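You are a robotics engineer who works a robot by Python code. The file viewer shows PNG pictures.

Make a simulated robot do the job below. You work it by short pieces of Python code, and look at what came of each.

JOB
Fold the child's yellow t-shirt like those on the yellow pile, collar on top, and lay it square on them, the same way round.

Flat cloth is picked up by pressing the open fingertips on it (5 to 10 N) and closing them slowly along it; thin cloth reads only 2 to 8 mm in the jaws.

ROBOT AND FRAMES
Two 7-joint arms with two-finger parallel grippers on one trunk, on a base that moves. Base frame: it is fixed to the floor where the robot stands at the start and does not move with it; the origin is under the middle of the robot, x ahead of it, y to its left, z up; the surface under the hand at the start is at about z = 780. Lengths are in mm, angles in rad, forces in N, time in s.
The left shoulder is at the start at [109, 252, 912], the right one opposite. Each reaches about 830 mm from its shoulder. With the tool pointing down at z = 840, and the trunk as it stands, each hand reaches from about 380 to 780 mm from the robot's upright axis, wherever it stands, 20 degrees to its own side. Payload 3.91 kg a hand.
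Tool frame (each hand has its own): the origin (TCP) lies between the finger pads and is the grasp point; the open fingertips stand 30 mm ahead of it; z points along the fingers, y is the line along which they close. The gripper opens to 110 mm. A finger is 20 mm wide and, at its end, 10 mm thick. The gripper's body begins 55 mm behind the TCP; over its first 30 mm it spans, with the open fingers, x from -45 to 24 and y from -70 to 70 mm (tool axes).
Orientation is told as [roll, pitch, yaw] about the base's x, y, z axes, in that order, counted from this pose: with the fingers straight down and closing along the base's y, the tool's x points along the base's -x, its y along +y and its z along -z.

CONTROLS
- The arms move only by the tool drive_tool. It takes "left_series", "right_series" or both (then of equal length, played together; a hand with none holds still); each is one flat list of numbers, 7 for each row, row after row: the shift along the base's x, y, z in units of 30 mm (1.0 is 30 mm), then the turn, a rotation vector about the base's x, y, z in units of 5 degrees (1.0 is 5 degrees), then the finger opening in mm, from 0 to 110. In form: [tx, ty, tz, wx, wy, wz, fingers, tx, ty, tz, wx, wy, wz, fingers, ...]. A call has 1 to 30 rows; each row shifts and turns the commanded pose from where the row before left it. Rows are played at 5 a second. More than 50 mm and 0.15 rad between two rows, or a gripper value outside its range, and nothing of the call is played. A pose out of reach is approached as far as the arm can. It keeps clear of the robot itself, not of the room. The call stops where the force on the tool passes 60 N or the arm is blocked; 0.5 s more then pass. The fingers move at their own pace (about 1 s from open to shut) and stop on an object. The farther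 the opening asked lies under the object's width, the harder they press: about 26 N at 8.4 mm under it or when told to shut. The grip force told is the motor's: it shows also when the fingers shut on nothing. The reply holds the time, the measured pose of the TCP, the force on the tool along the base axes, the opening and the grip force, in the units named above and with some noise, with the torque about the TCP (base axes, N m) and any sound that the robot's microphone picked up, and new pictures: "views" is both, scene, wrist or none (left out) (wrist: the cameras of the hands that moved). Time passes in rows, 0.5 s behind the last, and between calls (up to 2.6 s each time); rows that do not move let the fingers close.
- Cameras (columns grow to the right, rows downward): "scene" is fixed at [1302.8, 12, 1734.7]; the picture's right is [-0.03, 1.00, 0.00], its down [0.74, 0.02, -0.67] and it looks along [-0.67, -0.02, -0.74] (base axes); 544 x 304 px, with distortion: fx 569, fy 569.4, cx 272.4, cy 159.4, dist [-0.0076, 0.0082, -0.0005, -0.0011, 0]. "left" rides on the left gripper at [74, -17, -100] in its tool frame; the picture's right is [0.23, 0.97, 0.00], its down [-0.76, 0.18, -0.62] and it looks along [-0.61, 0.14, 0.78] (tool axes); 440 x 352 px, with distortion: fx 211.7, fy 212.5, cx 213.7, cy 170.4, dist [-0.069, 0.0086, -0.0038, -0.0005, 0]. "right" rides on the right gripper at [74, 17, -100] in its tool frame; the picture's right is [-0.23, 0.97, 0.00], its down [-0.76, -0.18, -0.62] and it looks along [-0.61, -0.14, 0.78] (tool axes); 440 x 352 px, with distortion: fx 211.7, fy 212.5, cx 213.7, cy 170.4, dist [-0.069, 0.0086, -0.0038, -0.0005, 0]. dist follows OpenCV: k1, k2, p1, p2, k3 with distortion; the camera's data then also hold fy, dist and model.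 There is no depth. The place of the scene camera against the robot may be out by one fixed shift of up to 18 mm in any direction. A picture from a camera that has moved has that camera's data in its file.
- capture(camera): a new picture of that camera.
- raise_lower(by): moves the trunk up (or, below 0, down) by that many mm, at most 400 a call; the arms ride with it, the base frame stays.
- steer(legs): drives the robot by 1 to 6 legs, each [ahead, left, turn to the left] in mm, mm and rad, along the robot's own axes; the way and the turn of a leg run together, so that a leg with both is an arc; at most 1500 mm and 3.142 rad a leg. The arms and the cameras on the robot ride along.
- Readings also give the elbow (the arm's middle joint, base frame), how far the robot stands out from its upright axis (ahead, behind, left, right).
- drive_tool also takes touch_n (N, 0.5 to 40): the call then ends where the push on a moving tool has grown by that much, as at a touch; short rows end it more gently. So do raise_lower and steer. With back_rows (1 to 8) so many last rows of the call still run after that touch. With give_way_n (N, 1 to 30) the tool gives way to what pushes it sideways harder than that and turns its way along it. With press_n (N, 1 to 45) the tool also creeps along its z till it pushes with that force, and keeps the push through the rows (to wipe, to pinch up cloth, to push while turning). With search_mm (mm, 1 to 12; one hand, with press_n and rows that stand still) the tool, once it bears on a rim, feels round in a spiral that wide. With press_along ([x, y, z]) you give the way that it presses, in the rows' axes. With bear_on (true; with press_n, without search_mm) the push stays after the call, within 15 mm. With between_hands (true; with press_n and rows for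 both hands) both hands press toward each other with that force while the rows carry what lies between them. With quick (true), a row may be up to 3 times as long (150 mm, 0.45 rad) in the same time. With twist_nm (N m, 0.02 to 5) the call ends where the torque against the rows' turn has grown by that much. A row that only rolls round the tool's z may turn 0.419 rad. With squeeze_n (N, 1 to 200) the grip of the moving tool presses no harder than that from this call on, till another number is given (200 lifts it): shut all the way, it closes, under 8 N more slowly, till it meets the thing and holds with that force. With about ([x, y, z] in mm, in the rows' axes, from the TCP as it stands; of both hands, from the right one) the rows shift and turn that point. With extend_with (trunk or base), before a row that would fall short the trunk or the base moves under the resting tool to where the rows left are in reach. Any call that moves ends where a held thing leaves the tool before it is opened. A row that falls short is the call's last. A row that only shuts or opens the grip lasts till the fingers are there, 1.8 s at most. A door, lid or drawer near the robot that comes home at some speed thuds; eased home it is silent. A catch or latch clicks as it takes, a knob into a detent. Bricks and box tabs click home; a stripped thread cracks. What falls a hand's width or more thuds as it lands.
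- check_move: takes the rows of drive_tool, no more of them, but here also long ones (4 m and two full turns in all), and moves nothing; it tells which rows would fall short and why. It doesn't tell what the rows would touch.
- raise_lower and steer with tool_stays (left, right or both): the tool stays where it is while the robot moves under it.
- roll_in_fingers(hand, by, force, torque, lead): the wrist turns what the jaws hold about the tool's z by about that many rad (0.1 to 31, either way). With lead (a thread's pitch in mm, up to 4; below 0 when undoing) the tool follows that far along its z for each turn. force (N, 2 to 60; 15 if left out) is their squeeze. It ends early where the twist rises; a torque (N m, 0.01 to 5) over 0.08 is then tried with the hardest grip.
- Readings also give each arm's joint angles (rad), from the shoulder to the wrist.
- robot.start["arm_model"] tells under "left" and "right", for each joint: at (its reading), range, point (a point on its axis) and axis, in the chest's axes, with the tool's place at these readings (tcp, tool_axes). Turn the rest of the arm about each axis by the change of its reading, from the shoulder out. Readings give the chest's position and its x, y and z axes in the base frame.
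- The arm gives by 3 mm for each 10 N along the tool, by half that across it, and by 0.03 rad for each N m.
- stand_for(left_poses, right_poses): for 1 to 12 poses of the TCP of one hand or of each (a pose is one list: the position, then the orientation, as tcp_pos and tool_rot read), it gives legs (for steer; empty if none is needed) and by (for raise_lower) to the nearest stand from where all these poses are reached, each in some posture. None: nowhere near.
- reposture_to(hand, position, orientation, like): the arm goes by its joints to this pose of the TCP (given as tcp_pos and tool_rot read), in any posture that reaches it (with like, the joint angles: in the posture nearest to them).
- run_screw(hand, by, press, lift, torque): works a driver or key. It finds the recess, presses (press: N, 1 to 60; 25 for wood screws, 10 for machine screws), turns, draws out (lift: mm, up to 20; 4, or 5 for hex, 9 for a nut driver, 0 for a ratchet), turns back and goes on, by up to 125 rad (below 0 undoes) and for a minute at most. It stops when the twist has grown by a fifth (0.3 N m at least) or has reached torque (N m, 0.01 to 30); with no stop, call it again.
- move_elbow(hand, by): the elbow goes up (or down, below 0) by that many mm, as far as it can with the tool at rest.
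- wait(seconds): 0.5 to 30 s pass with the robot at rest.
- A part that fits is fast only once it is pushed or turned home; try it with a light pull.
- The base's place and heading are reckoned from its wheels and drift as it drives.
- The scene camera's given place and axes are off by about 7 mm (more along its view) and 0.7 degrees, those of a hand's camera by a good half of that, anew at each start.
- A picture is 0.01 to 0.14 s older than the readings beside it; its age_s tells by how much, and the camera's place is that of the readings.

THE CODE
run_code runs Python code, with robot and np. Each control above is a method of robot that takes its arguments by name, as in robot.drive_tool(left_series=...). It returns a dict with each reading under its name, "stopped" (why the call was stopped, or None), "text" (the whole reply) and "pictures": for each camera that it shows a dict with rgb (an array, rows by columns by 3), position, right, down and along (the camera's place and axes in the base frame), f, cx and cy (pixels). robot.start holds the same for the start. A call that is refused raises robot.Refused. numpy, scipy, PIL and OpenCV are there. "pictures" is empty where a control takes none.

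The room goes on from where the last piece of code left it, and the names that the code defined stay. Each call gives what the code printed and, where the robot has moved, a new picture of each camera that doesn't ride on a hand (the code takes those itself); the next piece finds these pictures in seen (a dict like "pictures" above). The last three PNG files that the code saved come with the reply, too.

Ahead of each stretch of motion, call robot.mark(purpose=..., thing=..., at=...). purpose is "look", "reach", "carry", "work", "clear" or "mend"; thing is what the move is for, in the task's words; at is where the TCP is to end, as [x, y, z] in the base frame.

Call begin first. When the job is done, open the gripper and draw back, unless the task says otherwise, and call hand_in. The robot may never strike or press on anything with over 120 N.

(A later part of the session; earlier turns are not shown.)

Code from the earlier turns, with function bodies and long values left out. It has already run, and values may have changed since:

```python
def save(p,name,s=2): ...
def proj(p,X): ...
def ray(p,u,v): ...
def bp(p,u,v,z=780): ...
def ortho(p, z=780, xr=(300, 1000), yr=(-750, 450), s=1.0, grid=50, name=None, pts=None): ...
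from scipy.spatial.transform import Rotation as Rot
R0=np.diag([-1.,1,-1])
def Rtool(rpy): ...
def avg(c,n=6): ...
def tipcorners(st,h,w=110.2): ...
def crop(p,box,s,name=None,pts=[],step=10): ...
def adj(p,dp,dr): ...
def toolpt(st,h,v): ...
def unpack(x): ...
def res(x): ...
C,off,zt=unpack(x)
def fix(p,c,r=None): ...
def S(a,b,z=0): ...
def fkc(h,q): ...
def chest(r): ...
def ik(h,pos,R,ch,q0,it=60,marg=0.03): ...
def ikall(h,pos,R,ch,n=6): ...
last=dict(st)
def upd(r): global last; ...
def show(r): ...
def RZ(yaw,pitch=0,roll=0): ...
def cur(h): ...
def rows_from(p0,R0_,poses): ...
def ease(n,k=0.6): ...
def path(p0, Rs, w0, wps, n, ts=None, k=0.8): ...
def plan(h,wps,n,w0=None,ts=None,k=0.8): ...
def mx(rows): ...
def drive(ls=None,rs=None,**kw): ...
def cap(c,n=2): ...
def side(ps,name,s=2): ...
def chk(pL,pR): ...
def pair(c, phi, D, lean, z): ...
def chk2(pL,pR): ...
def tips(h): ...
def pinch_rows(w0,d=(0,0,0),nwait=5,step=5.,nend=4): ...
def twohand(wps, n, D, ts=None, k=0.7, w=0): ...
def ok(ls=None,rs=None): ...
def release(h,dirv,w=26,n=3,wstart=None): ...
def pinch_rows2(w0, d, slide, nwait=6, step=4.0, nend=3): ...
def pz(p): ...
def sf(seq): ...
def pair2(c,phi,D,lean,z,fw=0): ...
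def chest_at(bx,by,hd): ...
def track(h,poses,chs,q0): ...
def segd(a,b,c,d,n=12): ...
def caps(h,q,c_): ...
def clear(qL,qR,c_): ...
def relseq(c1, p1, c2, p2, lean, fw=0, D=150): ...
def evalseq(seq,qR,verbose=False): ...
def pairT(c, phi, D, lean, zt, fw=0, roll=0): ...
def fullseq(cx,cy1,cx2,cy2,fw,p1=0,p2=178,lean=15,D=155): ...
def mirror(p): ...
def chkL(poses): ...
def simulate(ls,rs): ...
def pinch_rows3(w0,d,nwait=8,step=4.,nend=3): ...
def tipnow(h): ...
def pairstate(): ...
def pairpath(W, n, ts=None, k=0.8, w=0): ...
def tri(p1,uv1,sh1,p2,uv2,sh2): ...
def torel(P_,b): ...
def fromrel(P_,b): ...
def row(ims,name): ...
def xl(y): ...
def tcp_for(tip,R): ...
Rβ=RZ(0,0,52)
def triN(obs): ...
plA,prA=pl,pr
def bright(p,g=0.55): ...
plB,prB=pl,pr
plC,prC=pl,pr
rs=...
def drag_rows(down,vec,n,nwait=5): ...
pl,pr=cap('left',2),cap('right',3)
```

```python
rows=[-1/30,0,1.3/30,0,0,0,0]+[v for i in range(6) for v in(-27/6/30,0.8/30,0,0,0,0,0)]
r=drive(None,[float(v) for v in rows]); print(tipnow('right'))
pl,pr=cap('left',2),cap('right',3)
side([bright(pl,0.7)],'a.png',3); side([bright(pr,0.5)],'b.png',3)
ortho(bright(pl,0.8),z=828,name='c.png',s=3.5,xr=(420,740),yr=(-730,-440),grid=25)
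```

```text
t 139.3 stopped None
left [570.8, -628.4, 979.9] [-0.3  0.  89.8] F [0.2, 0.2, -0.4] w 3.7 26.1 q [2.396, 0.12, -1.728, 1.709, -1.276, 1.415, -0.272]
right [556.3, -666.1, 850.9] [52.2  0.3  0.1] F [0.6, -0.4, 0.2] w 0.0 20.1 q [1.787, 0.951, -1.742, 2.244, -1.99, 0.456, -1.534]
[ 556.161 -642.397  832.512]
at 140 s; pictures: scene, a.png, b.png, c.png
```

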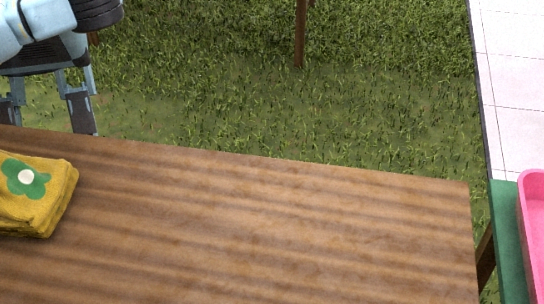

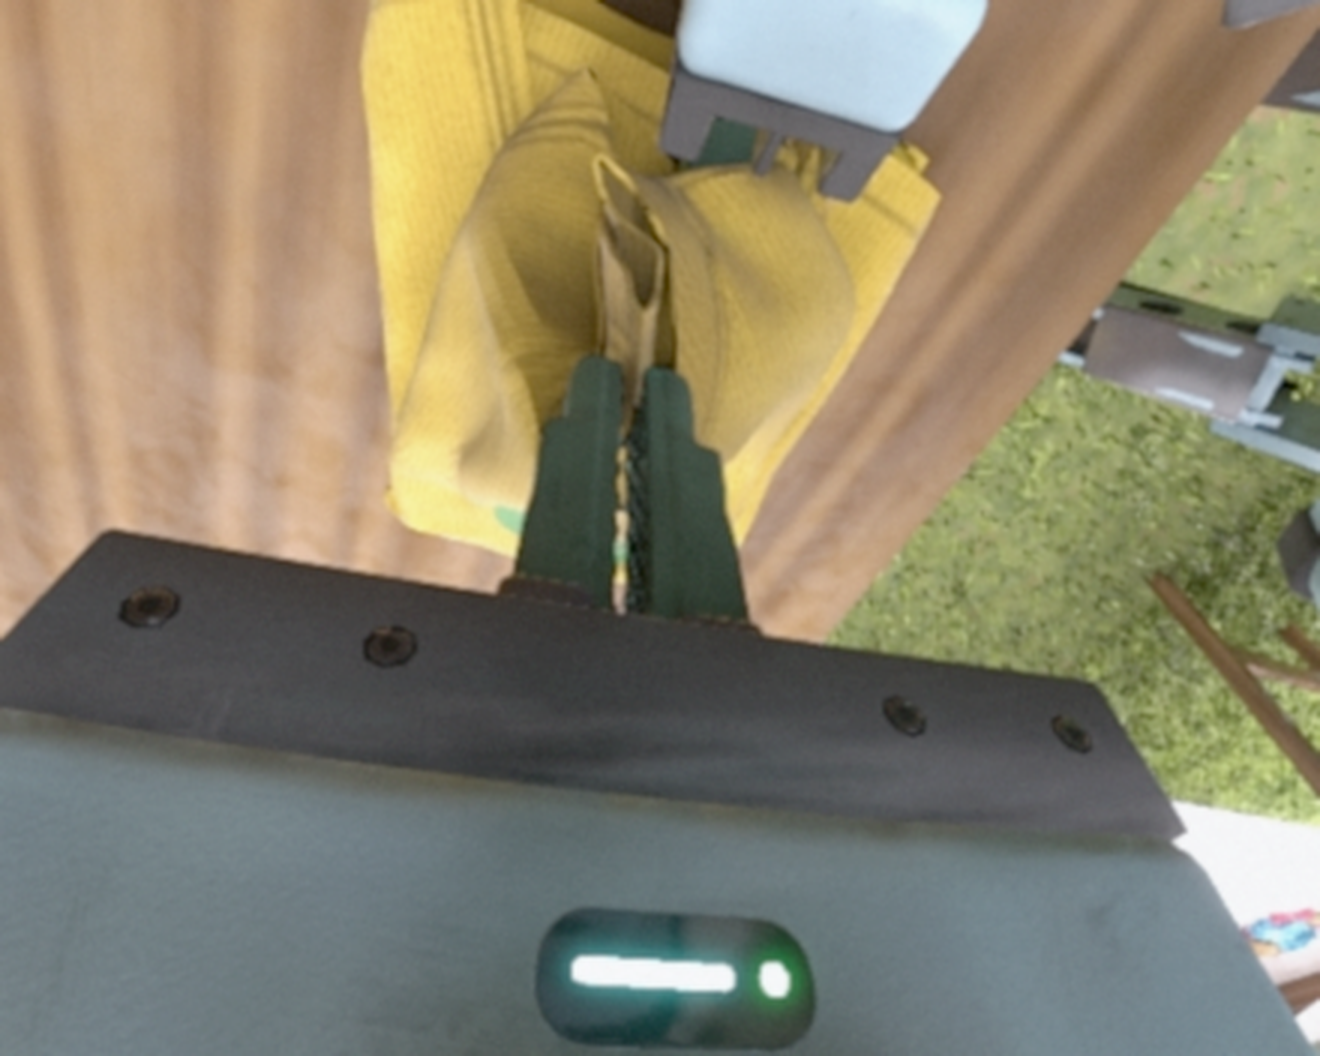

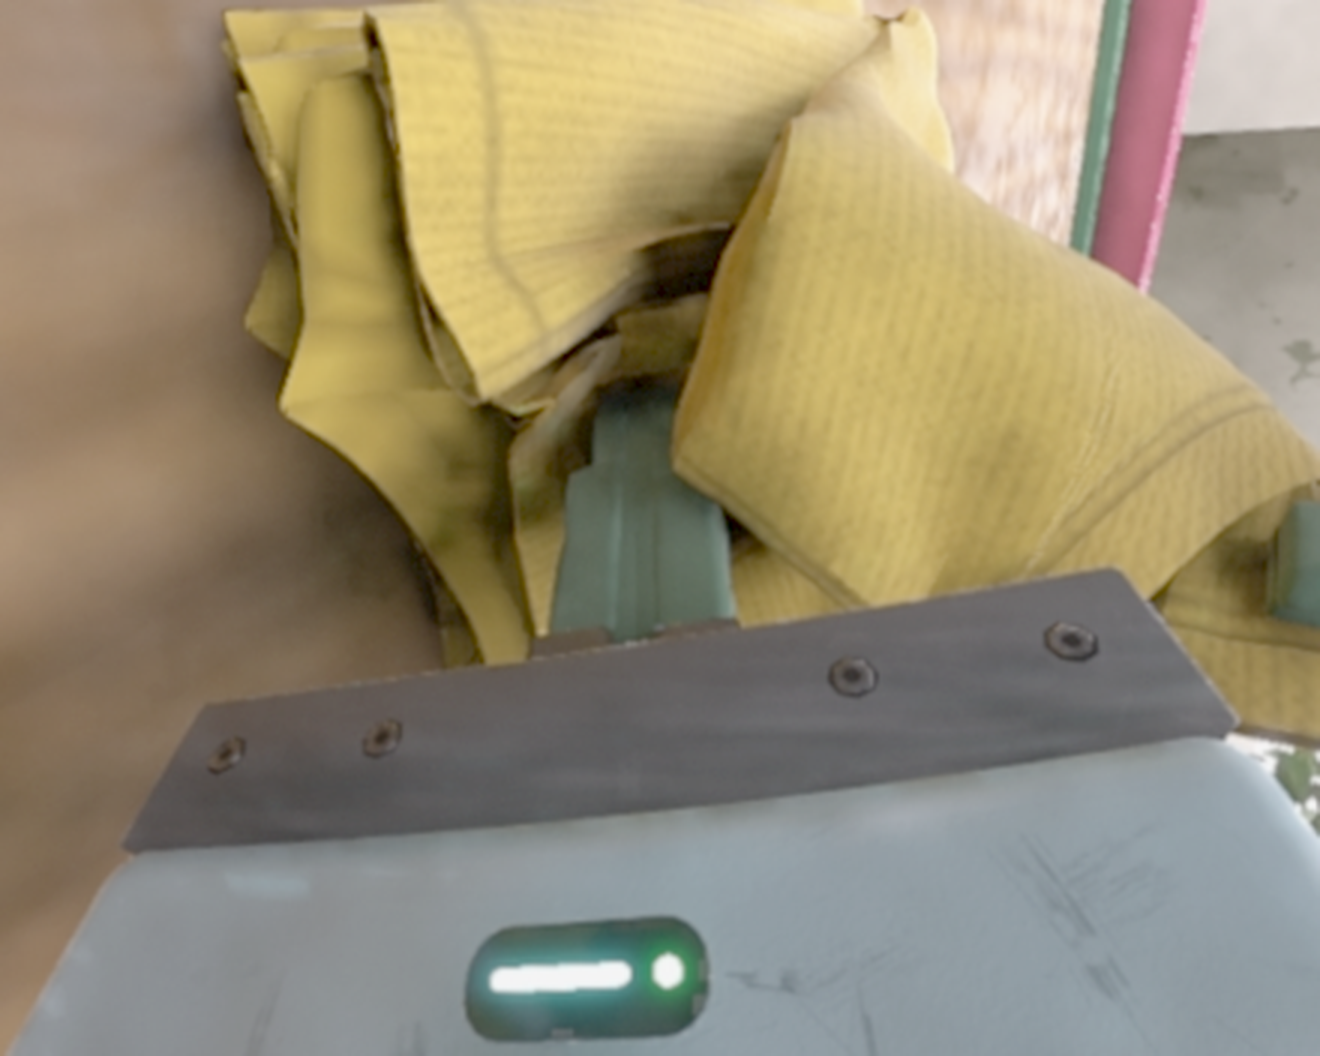

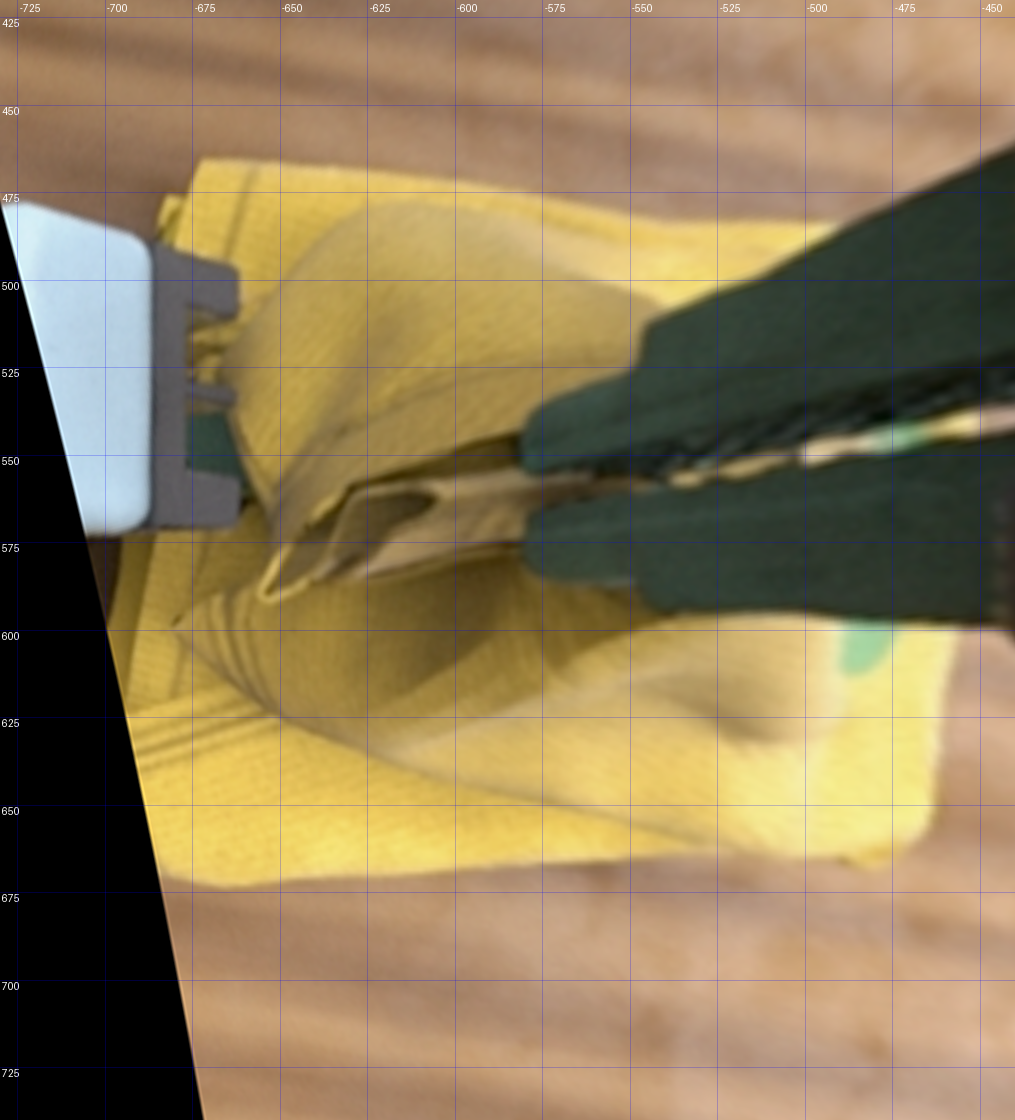

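```python
rs=plan('right',[(tcp_for((555,-650,843),Rβ),Rβ,0),(tcp_for((556,-700,852),Rβ),Rβ,0),(tcp_for((590,-775,865),Rβ),Rβ,0)],12,w0=0,ts=[0.25,0.6,1],k=0.6)
if ok(None,rs): r=drive(None,rs)
pl,pr=cap('left',2),cap('right',4)
side([bright(pl,0.7)],'a.png',3); crop(bright(pr,0.5),(140,0,440,180),5,'b.png')
ortho(bright(pl,0.8),z=828,name='c.png',s=3.5,xr=(420,740),yr=(-730,-440),grid=25)
```

```text
[(np.float64(19.4), np.float64(0.002))] every row is in reach
t 142.3 stopped None
left [570.8, -628.4, 979.9] [-0.3  0.  89.8] F [0.3, 0.3, -0.6] w 3.7 25.8 q [2.396, 0.12, -1.726, 1.71, -1.276, 1.415, -0.272]
right [590.0, -799.4, 883.4] [51.9 -0.1 -0.1] F [-0.1, -0.1, -0.4] w 0.0 20.5 q [1.871, 1.367, -1.723, 2.234, -1.171, 0.559, -2.424]
at 142 s; pictures: scene, a.png, b.png, c.png
```

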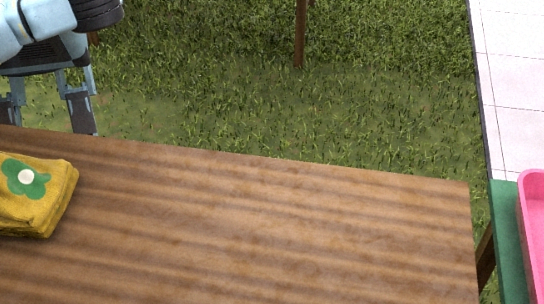

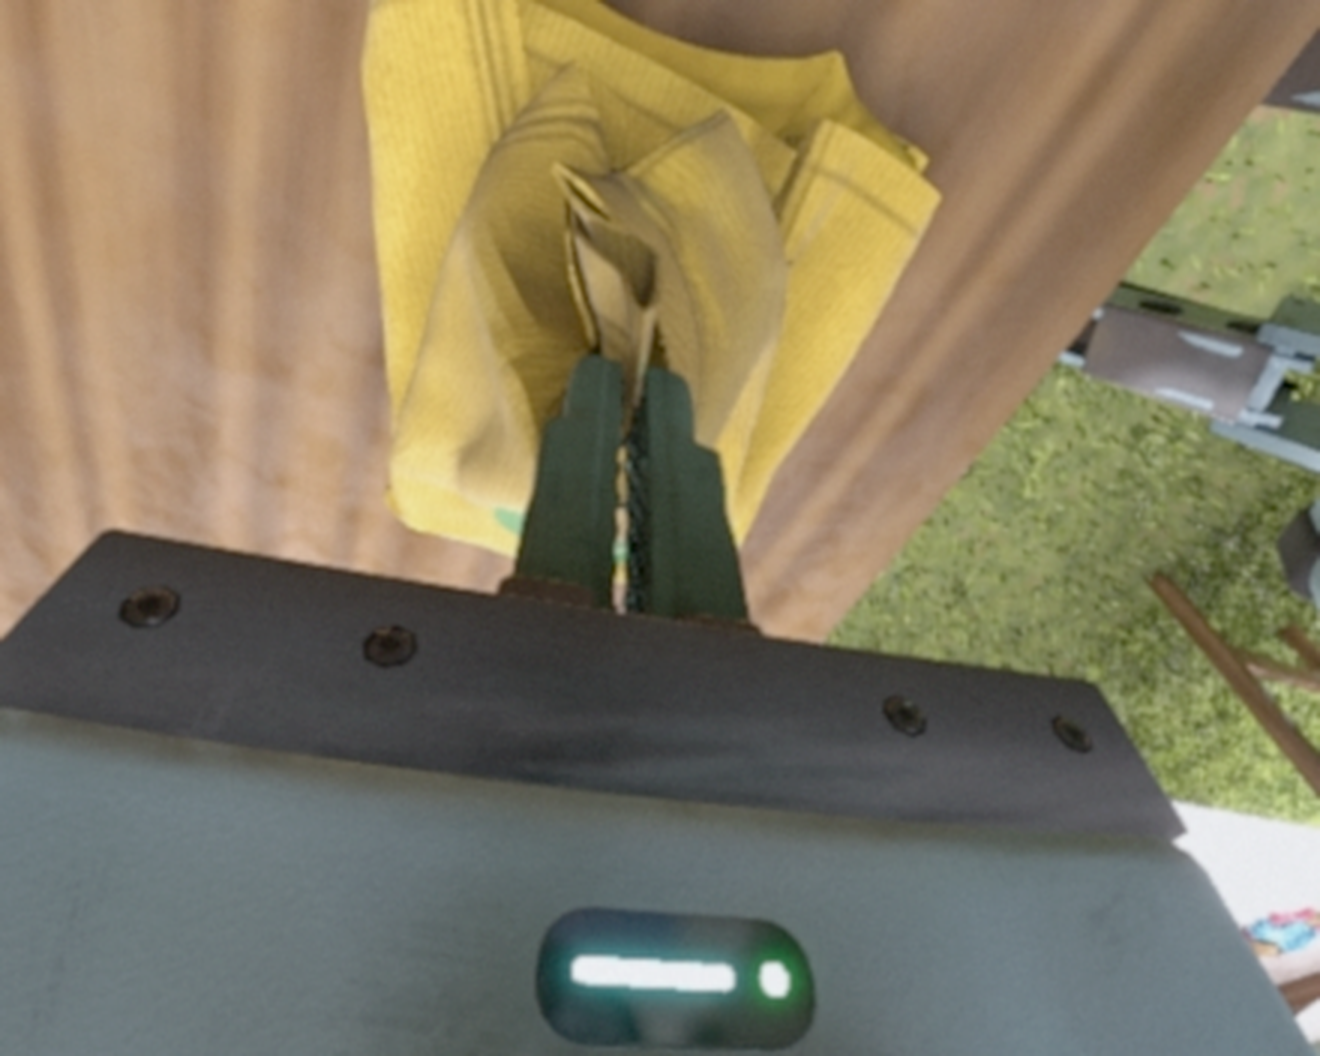

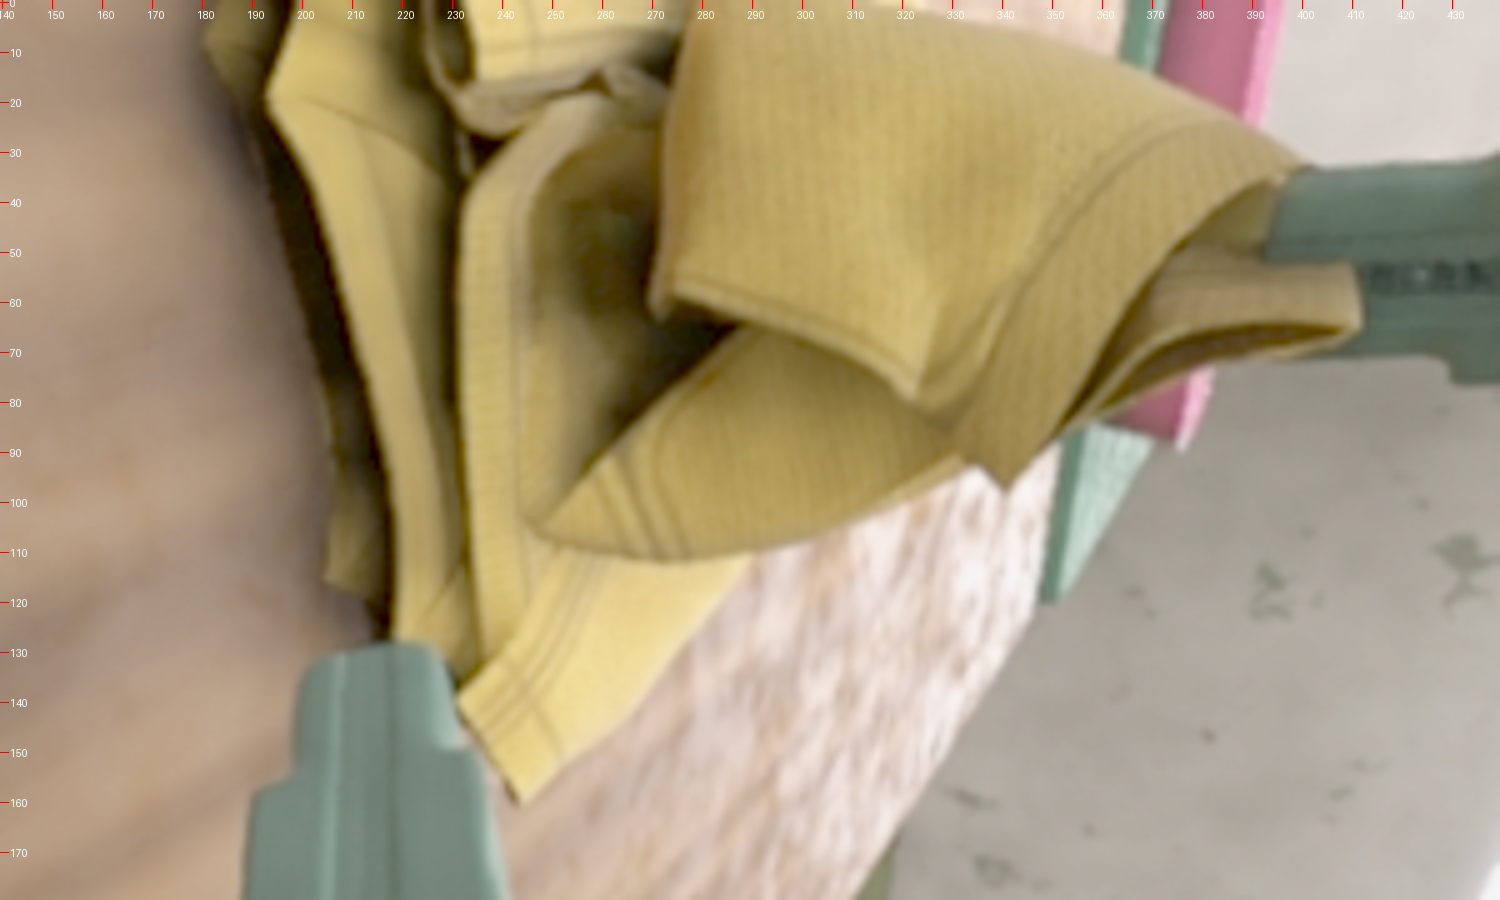

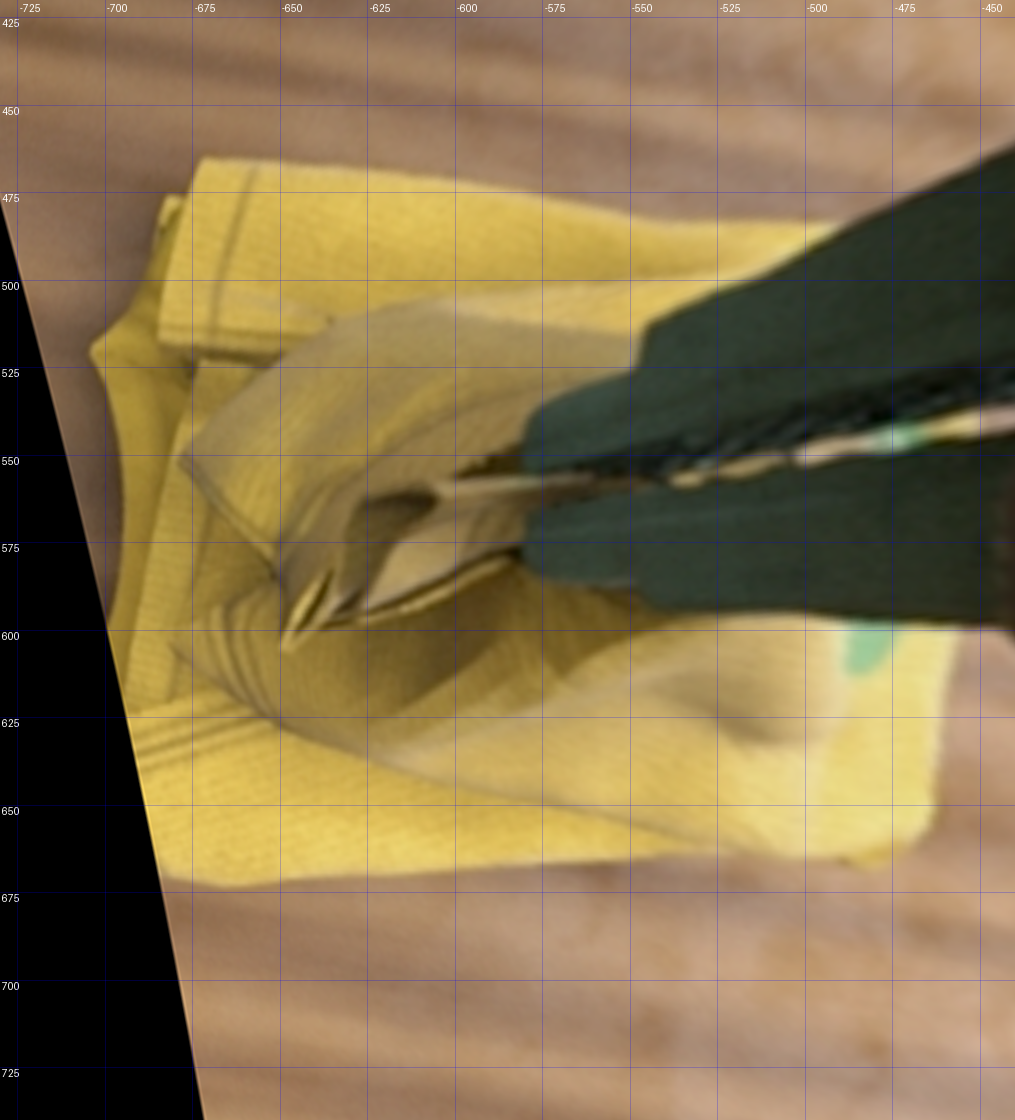

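```python
pl=cap('left',3); pr=cap('right',3); ps=cap('scene',3)
side([pl,pr],'a.png',2)
print(cur('left'),cur('right'))
```

```text
(array([ 570.8, -628.4,  979.9]), Rotation.from_matrix(array([[ 0.004, -1.   , -0.005],
                            [ 1.   ,  0.004,  0.   ],
                            [ 0.   , -0.005,  1.   ]]))) (array([ 590. , -799.4,  883.4]), Rotation.from_matrix(array([[ 1.   ,  0.   , -0.002],
                            [-0.002,  0.617, -0.787],
                            [ 0.001,  0.787,  0.617]])))
at 142 s; pictures: a.png
```

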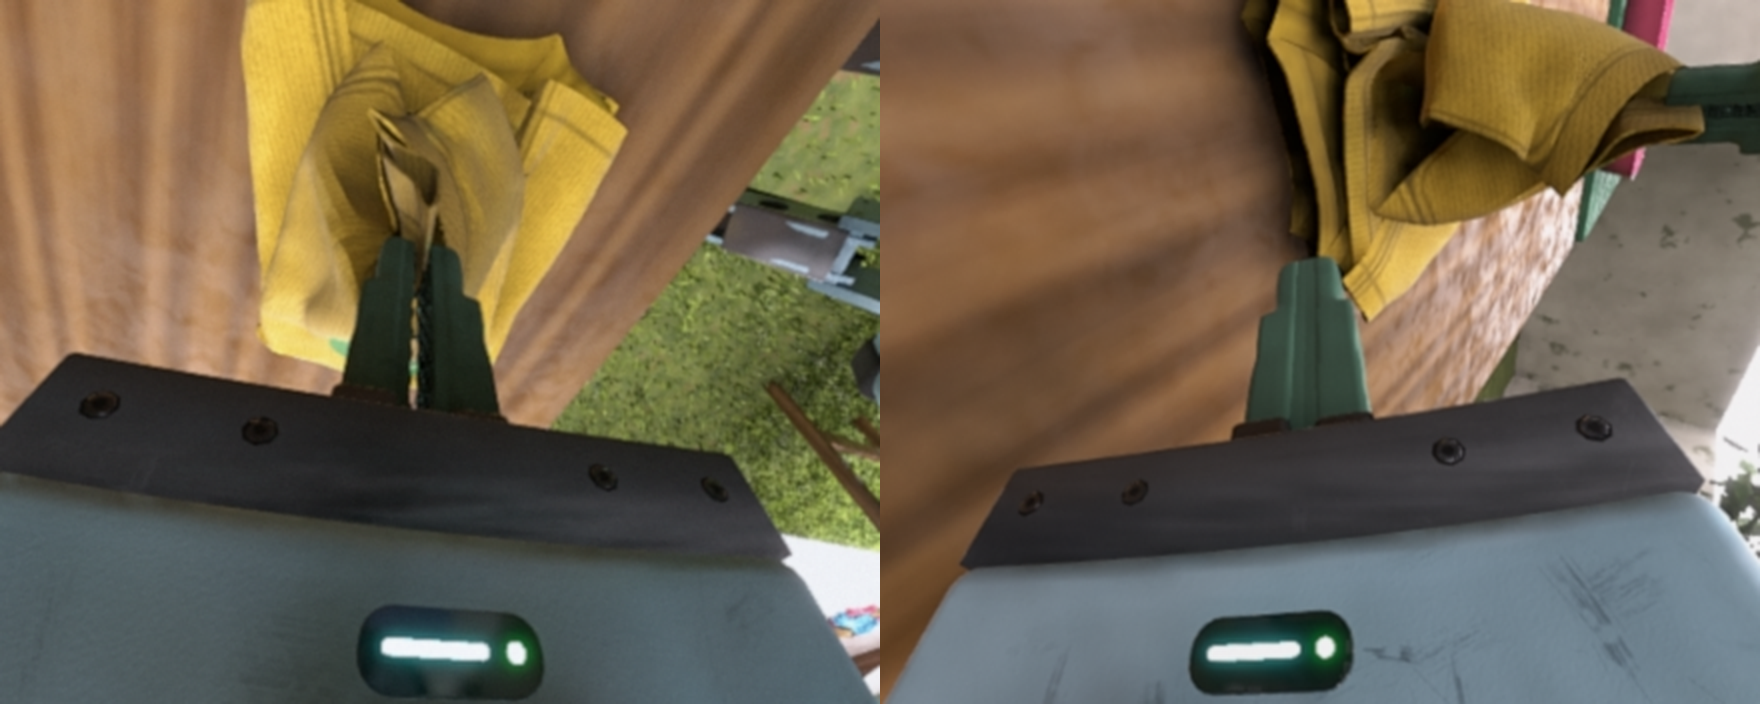

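```python
pl=cap('left',6); pr=cap('right',6)
crop(bright(pl,1.2),(110,0,330,200),5,'a.png')
crop(bright(pr,1.6),(170,0,440,180),5,'b.png')
crop(ps,(0,90,160,220),7,'c.png')
```

```text
at 142 s; pictures: a.png, b.png, c.png
```

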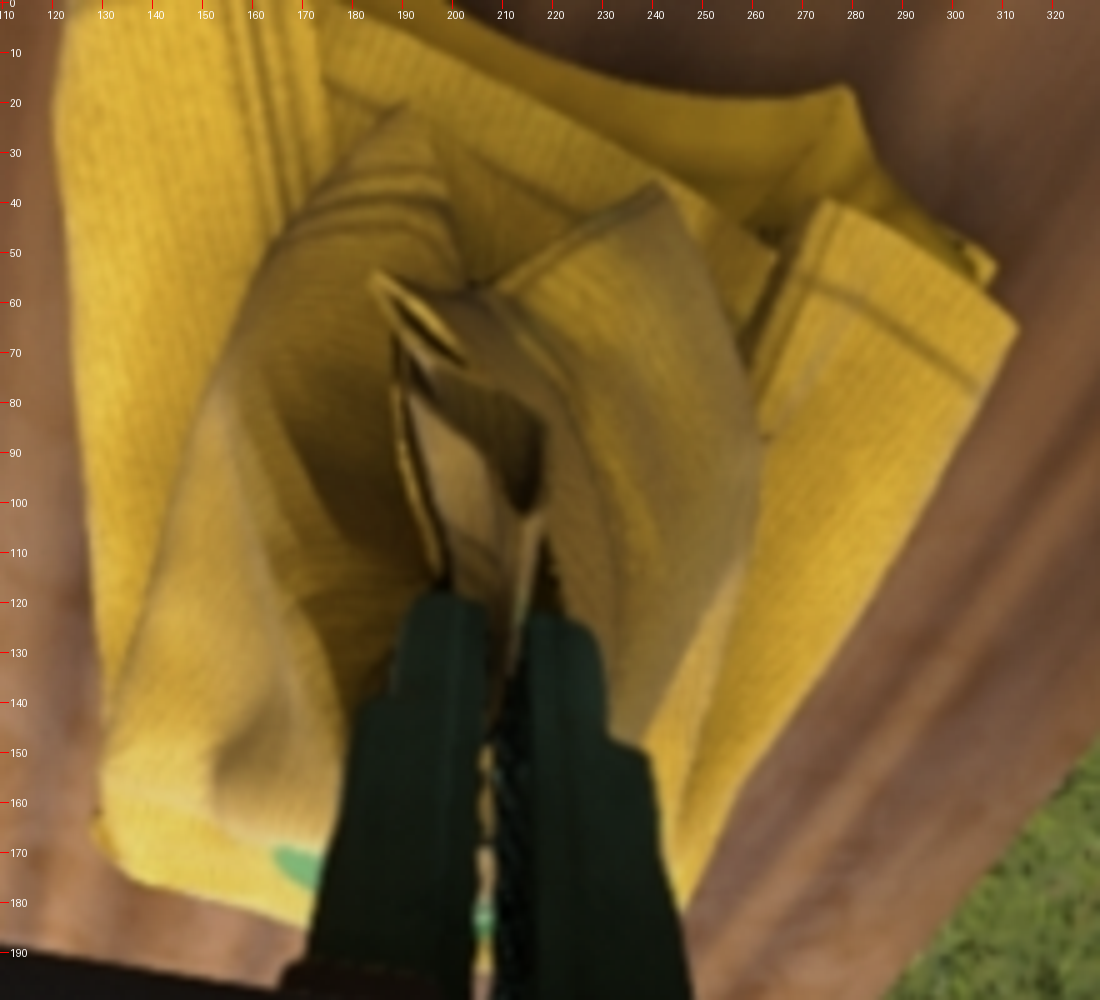

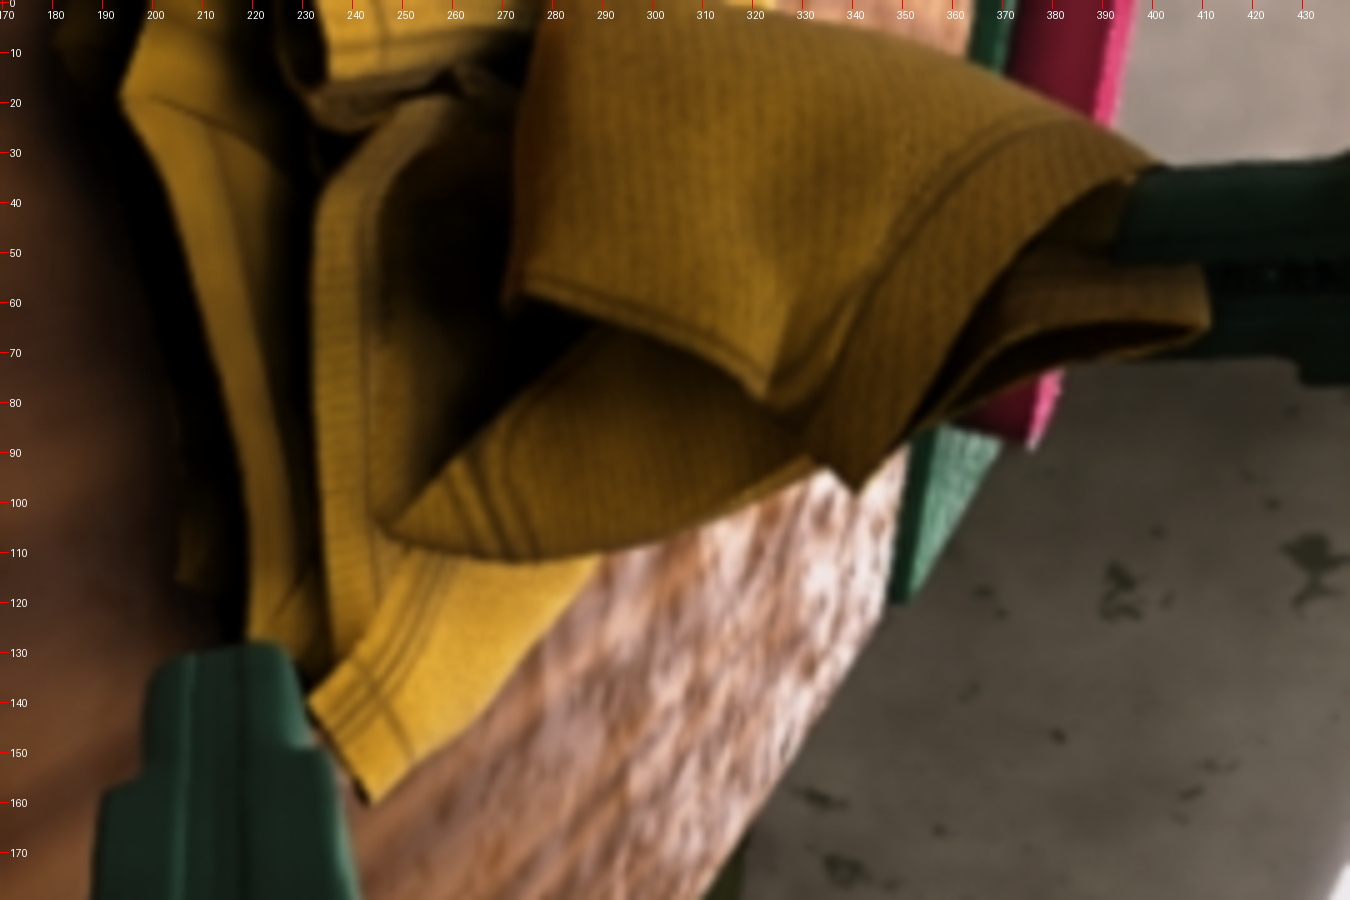

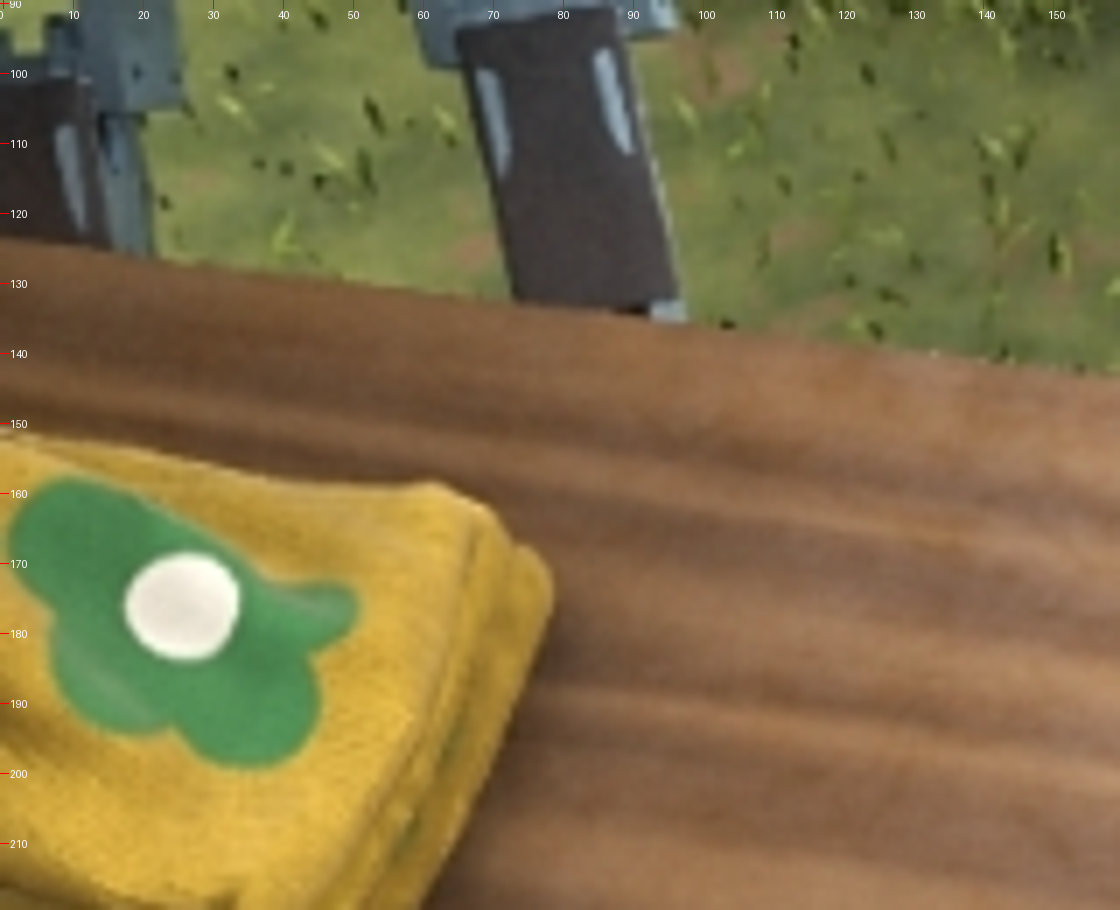

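```python
for nm,a,b in [('far corner',(190,20),(245,105)),('near corner',(241,36),(271,59)),('near neck-shoulder',(208,58),(322,78)),('collar tip',(184,54),(340,97)),('hem ruck',(265,51),(258,19)),('hem near flap corner',(275,40),(235,15)),('pile collar tip',(279,17),(193,19))]:
    print(nm,triN([(pl,a),(pr,b)]))
print(pl['position'],pr['position'])
```

```text
far corner (array([ 605.7, -682.2,  829. ]), [1.3, 1.3])
near corner (array([ 558.7, -683.2,  864.7]), [2.7, 2.7])
near neck-shoulder (array([ 582.2, -666.1,  903.1]), [1.3, 1.3])
collar tip (array([ 598.3, -667.9,  919.7]), [0.7, 0.7])
hem ruck (array([ 529.4, -674.9,  850.9]), [1.2, 1.2])
hem near flap corner (array([ 521. , -685.6,  836.1]), [2.7, 2.7])
pile collar tip (array([ 516.3, -705.3,  805.6]), [2.1, 2.1])
[ 583.406 -698.786 1078.664] [ 514.069 -867.39   958.308]
at 142 s; pictures: none, as the robot has not moved
```

```python
print(np.round(last['right_joint angles'],2),[j['range'] for j in robot.start['arm_model']['right']['joints']] if 'joints' in robot.start['arm_model']['right'] else robot.start['arm_model']['right'])
print(np.round(last['left_joint angles'],2))
g=pr['rgb'].astype(float)/255
q=dict(pr); q['rgb']=(np.clip(g*3.0,0,1)**0.55*255).astype(np.uint8)
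crop(q,(210,0,350,130),8,'b.png')
print([k for k in last.keys()])
```

```text
[ 1.87  1.37 -1.72  2.23 -1.17  0.56 -2.42] {'at': [0.55467, 2.37487, 0.90775, 1.94639, -0.58207, 1.71967, -2.22617], 'range': [[-1.15192, 2.96706], [-0.40143, 2.56563], [-2.56563, 2.56563], [0.03491, 2.51327], [-2.86234, 2.86234], [-2.00713, 2.00713], [-3.00197, 3.00197]], 'point': [[20.0, -182.0, 0.0], [20.0, -252.0, 0.0], [-17.9, -321.3, 61.1], [-99.2, -465.8, 227.4], [-72.0, -402.0, 303.3], [2.8, -238.6, 409.7], [38.8, -238.3, 368.1]], 'axis': [[0.0, -1.0, 0.0], [-0.8501, 0.0, -0.5266], [-0.3793, -0.6937, 0.6123], [-0.8949, 0.4433, -0.0521], [0.358, 0.7825, 0.5094], [-0.6009, 0.6107, -0.5158], [0.6537, 0.004, -0.7568]], 'slides': [False, False, False, False, False, False, False], 'tcp': [127.0, -237.8, 265.9], 'tool_axes': [[-0.7568, 0.0015, -0.6537], [-0.0015, 1.0, 0.0041], [0.6537, 0.004, -0.7568]]}
[ 2.4   0.12 -1.73  1.71 -1.28  1.42 -0.27]
['stopped', 'text', 't', 'left_tcp_pos', 'left_tool_rot', 'left_ft_force', 'left_moment', 'left_gripper_width', 'left_gripper_force', 'left_joint angles', 'left_elbow', 'right_tcp_pos', 'right_tool_rot', 'right_ft_force', 'right_moment', 'right_gripper_width', 'right_gripper_force', 'right_joint angles', 'right_elbow', 'trunk travel left (down, up)', 'robot x, y, heading', 'stands out', 'chest position', 'chest axes', 'pictures', 'arm_model', "left joints allow a turn about the tool's z of", "right joints allow a turn about the tool's z of", 'taken', 'left_mean force', 'right_mean force', 'left hand out of reach, approached as far as the arm can', 'the right hand was carried 33.0 mm aside']
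at 142 s; pictures: b.png
```

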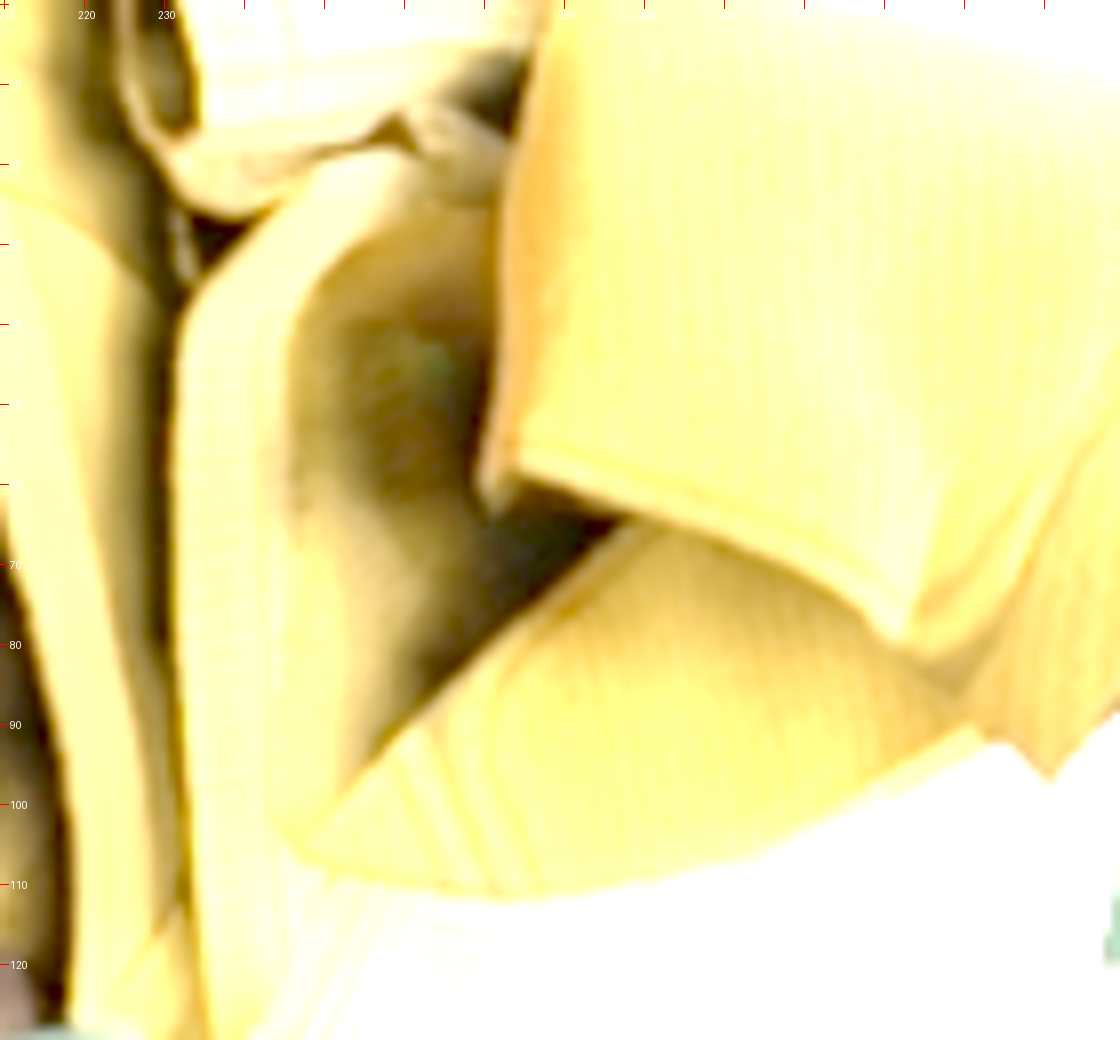

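```python
def Rax(a,ydes):
    a=np.array(a,float); a/=np.linalg.norm(a); y=np.array(ydes,float); y-=a*(y@a); y/=np.linalg.norm(y); x=np.cross(y,a)
    return Rot.from_matrix(np.c_[x,y,a]@R0.T)
def axes(R): return (R.as_matrix()@R0).T
Rg=Rax((-0.12,0.93,-0.36),(-0.65,0.15,0.74)); R2=Rax((0.30,0.87,-0.39),(0,0,1))
print(axes(Rg).round(2),axes(R2).round(2))
Tg=np.array([556,-659,872.]); ag=axes(Rg)[2]
T2=np.array([488,-665,851.])
pre=tcp_for(Tg-48*ag,Rg); gp=tcp_for(Tg,Rg); p2=tcp_for(T2,R2)
print(pre,gp,p2, tipnow('right'))
p0,Rs=cur('right')
poses=path(p0,Rs,0,[(pre,Rg,44)],8)+path(pre,Rg,44,[(gp,Rg,44)],3)+path(gp,Rg,0,[(p2,R2,0)],12)
rs=rows_from(p0,Rs,poses)
pL,RL=cur('left')
lp=[(pL,RL,0)]*11+path(pL,RL,0,[(np.array([548,-652,910.]),RZ(90),0)],12)
ls=rows_from(pL,RL,lp)
ok(ls,rs); simulate(ls,rs)
qs,es=track('right',poses,[chest(last)]*len(poses),last['right_joint angles']); print(qs[[0,7,10,16,22]].round(2))
# far wing seam
def epi(pa,uva,pb,zs):
    return [(z,np.round(proj(pb,bp(pa,*uva,z)),0).tolist(),bp(pa,*uva,z).round(0).tolist()) for z in zs]
print(epi(pl,(199,45),pr,range(835,900,10)))
print(epi(pl,(203,57),pr,range(845,910,10)))
print(epi(pl,(170,42),pr,range(835,900,10)))
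```

```text
[[-0.74 -0.32 -0.59]
 [-0.66  0.2   0.73]
 [-0.12  0.93 -0.36]] [[-0.95  0.33  0.  ]
 [ 0.13  0.37  0.92]
 [ 0.3   0.87 -0.39]]
[ 565.319 -731.219  899.956] [ 559.584 -686.777  882.752] [ 478.995 -691.113  862.706] [ 590.066 -775.789  864.893]
[(np.float64(9.3), np.float64(0.001)), (np.float64(22.4), np.float64(0.144))] right hand would fall short: row 8, 20, 21, 22 (row 8: joint 7 at its end (1 is at the shoulder); short by 4.0 mm and 0.052 rad; the last pose is in reach with the trunk moved by 50.0 mm; with extend_with the robot looks for a place from which the rows are in reach)
ik err 0.0 0.133 clear [108, 103, 98, 93, 90, 88, 78, 90, 78, 74, 77, 78, 80, 77, 73, 67, 60, 54, 50, 48, 46, 45, 45] ('body', 'body')
[[ 1.86  1.36 -1.72  2.24 -1.16  0.54 -2.48]
 [ 0.61  0.78 -0.24  2.24 -1.47  1.09 -2.95]
 [ 0.81  0.78 -0.55  2.21 -1.57  0.91 -2.95]
 [ 0.53  0.79 -0.48  2.4  -1.94  0.73 -2.39]
 [ 0.44  0.81 -0.65  2.46 -2.52  0.6  -1.6 ]]
[(835, [257.0, 84.0], [592.0, -663.0, 835.0]), (845, [265.0, 85.0], [591.0, -664.0, 845.0]), (855, [273.0, 85.0], [591.0, -666.0, 855.0]), (865, [281.0, 85.0], [591.0, -667.0, 865.0]), (875, [291.0, 86.0], [590.0, -669.0, 875.0]), (885, [300.0, 86.0], [590.0, -670.0, 885.0]), (895, [311.0, 87.0], [590.0, -672.0, 895.0])]
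[(845, [269.0, 76.0], [585.0, -655.0, 845.0]), (855, [276.0, 76.0], [585.0, -656.0, 855.0]), (865, [285.0, 77.0], [585.0, -658.0, 865.0]), (875, [294.0, 77.0], [585.0, -660.0, 875.0]), (885, [303.0, 78.0], [585.0, -662.0, 885.0]), (895, [314.0, 79.0], [585.0, -664.0, 895.0]), (905, [324.0, 79.0], [585.0, -666.0, 905.0])]
[(835, [261.0, 108.0], [621.0, -659.0, 835.0]), (845, [268.0, 108.0], [619.0, -661.0, 845.0]), (855, [276.0, 108.0], [618.0, -662.0, 855.0]), (865, [284.0, 108.0], [616.0, -664.0, 865.0]), (875, [292.0, 108.0], [615.0, -666.0, 875.0]), (885, [301.0, 108.0], [613.0, -667.0, 885.0]), (895, [311.0, 108.0], [612.0, -669.0, 895.0])]
at 142 s; pictures: scene
```

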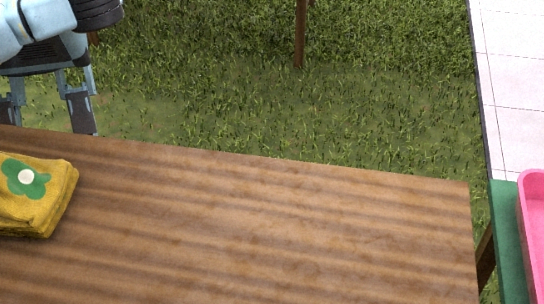

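```python
G=globals()
for k,v in list(G.items()):
    if isinstance(v,dict) and 'rgb' in v:
        print(k,v['rgb'].shape[:2],np.round(v['position']).tolist(),np.round(v['along'],2).tolist())
    elif isinstance(v,(list,tuple)) and len(v) and isinstance(v[0],dict) and 'rgb' in v[0]:
        print(k,'list',len(v))
    elif isinstance(v,dict) and len(v) and all(isinstance(x,dict) and 'rgb' in x for x in v.values()):
        print(k,'dict',list(v))
import glob; print(glob.glob('*.png'))
```

```text
seen dict ['scene']
P dict ['scene', 'left', 'right']
C dict ['scene', 'left', 'right']
pl (352, 440) [583.0, -699.0, 1079.0] [-0.14, 0.61, -0.78]
pr (352, 440) [514.0, -867.0, 958.0] [0.61, 0.53, -0.6]
ps (304, 544) [1299.0, 5.0, 1730.0] [-0.68, -0.02, -0.73]
prPile (352, 440) [631.0, -230.0, 1274.0] [-0.01, -0.6, -0.8]
psStrip (304, 544) [1299.0, 5.0, 1730.0] [-0.68, -0.02, -0.73]
q (352, 440) [514.0, -867.0, 958.0] [0.61, 0.53, -0.6]
prP2 (352, 440) [553.0, -271.0, 1219.0] [0.34, -0.23, -0.91]
plP2 (352, 440) [482.0, -254.0, 1216.0] [-0.4, -0.03, -0.92]
prEnd (352, 440) [483.0, -873.0, 1018.0] [0.29, 0.66, -0.69]
plA (352, 440) [590.0, -736.0, 981.0] [-0.14, 0.61, -0.78]
prA (352, 440) [575.0, -843.0, 944.0] [0.61, 0.53, -0.59]
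plB (352, 440) [587.0, -722.0, 1033.0] [-0.14, 0.61, -0.78]
prB (352, 440) [575.0, -843.0, 944.0] [0.61, 0.53, -0.59]
plC (352, 440) [583.0, -699.0, 1079.0] [-0.14, 0.61, -0.78]
prC (352, 440) [575.0, -843.0, 944.0] [0.61, 0.53, -0.59]
['left0.png', 'a.png', 'c.png', 'right_o.png', 'left_o.png', 'right0.png', 'scene0.png', 'scene_o.png', 'b.png']
at 142 s; pictures: none, as the robot has not moved
```

```python
side([C['left'],C['right']],'a.png',2)
side([plA,plB,plC],'b.png',2)
side([bright(prA,1.3),bright(prB,1.3),bright(prC,1.3)],'c.png',2)
```

```text
at 142 s; pictures: a.png
```

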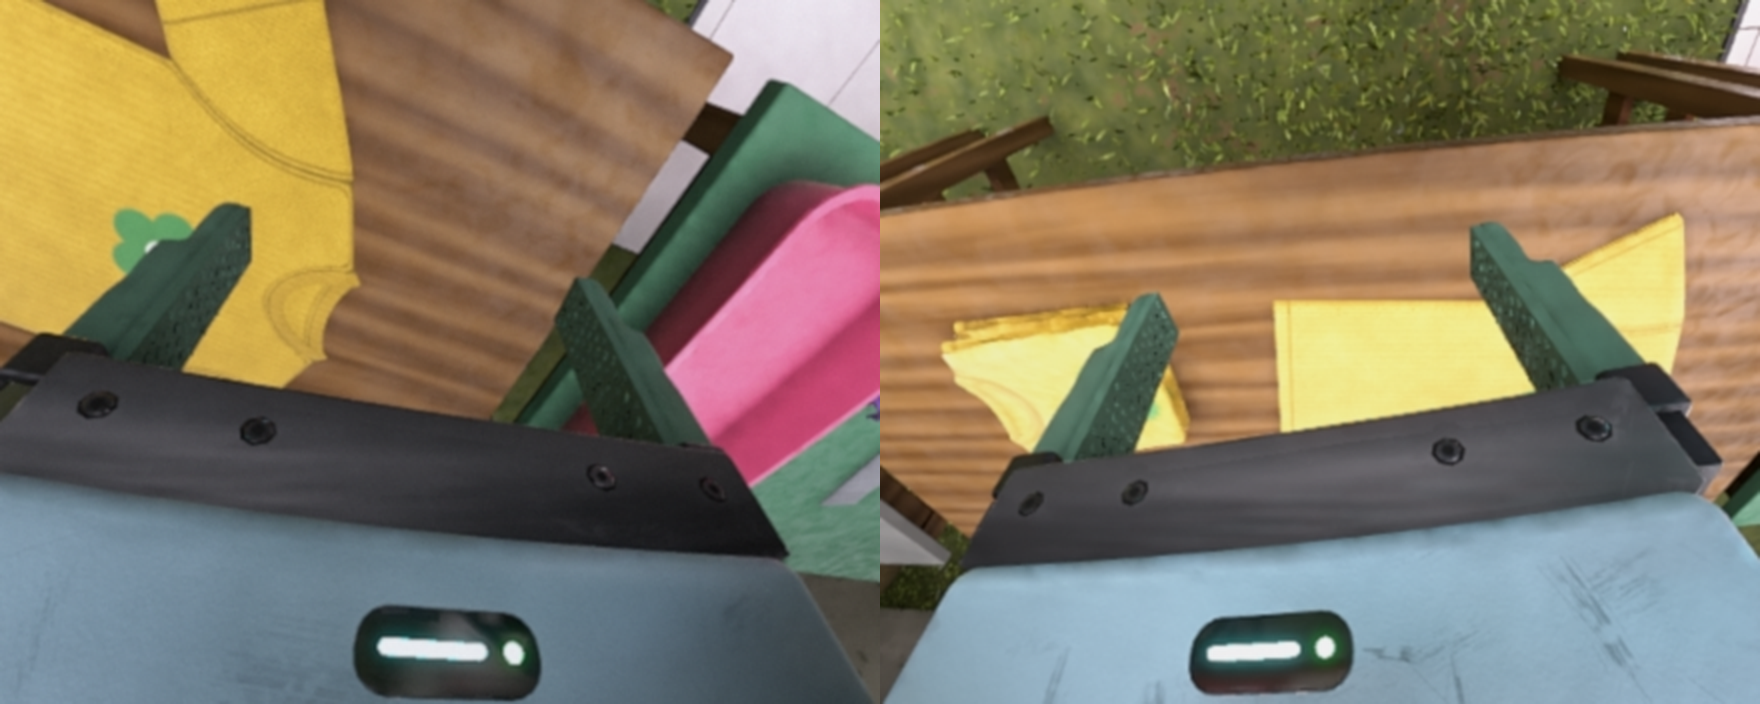

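View b.png

```text
The path b.png is not an absolute path, it should start with `/`. Maybe you meant /b.png?
```

```python
side([plA,plB],'a.png',2)
side([plC,bright(prC,1.3)],'b.png',2)
side([bright(prA,1.3),bright(prB,1.3)],'c.png',2)
```

```text
at 142 s; pictures: a.png, b.png, c.png
```

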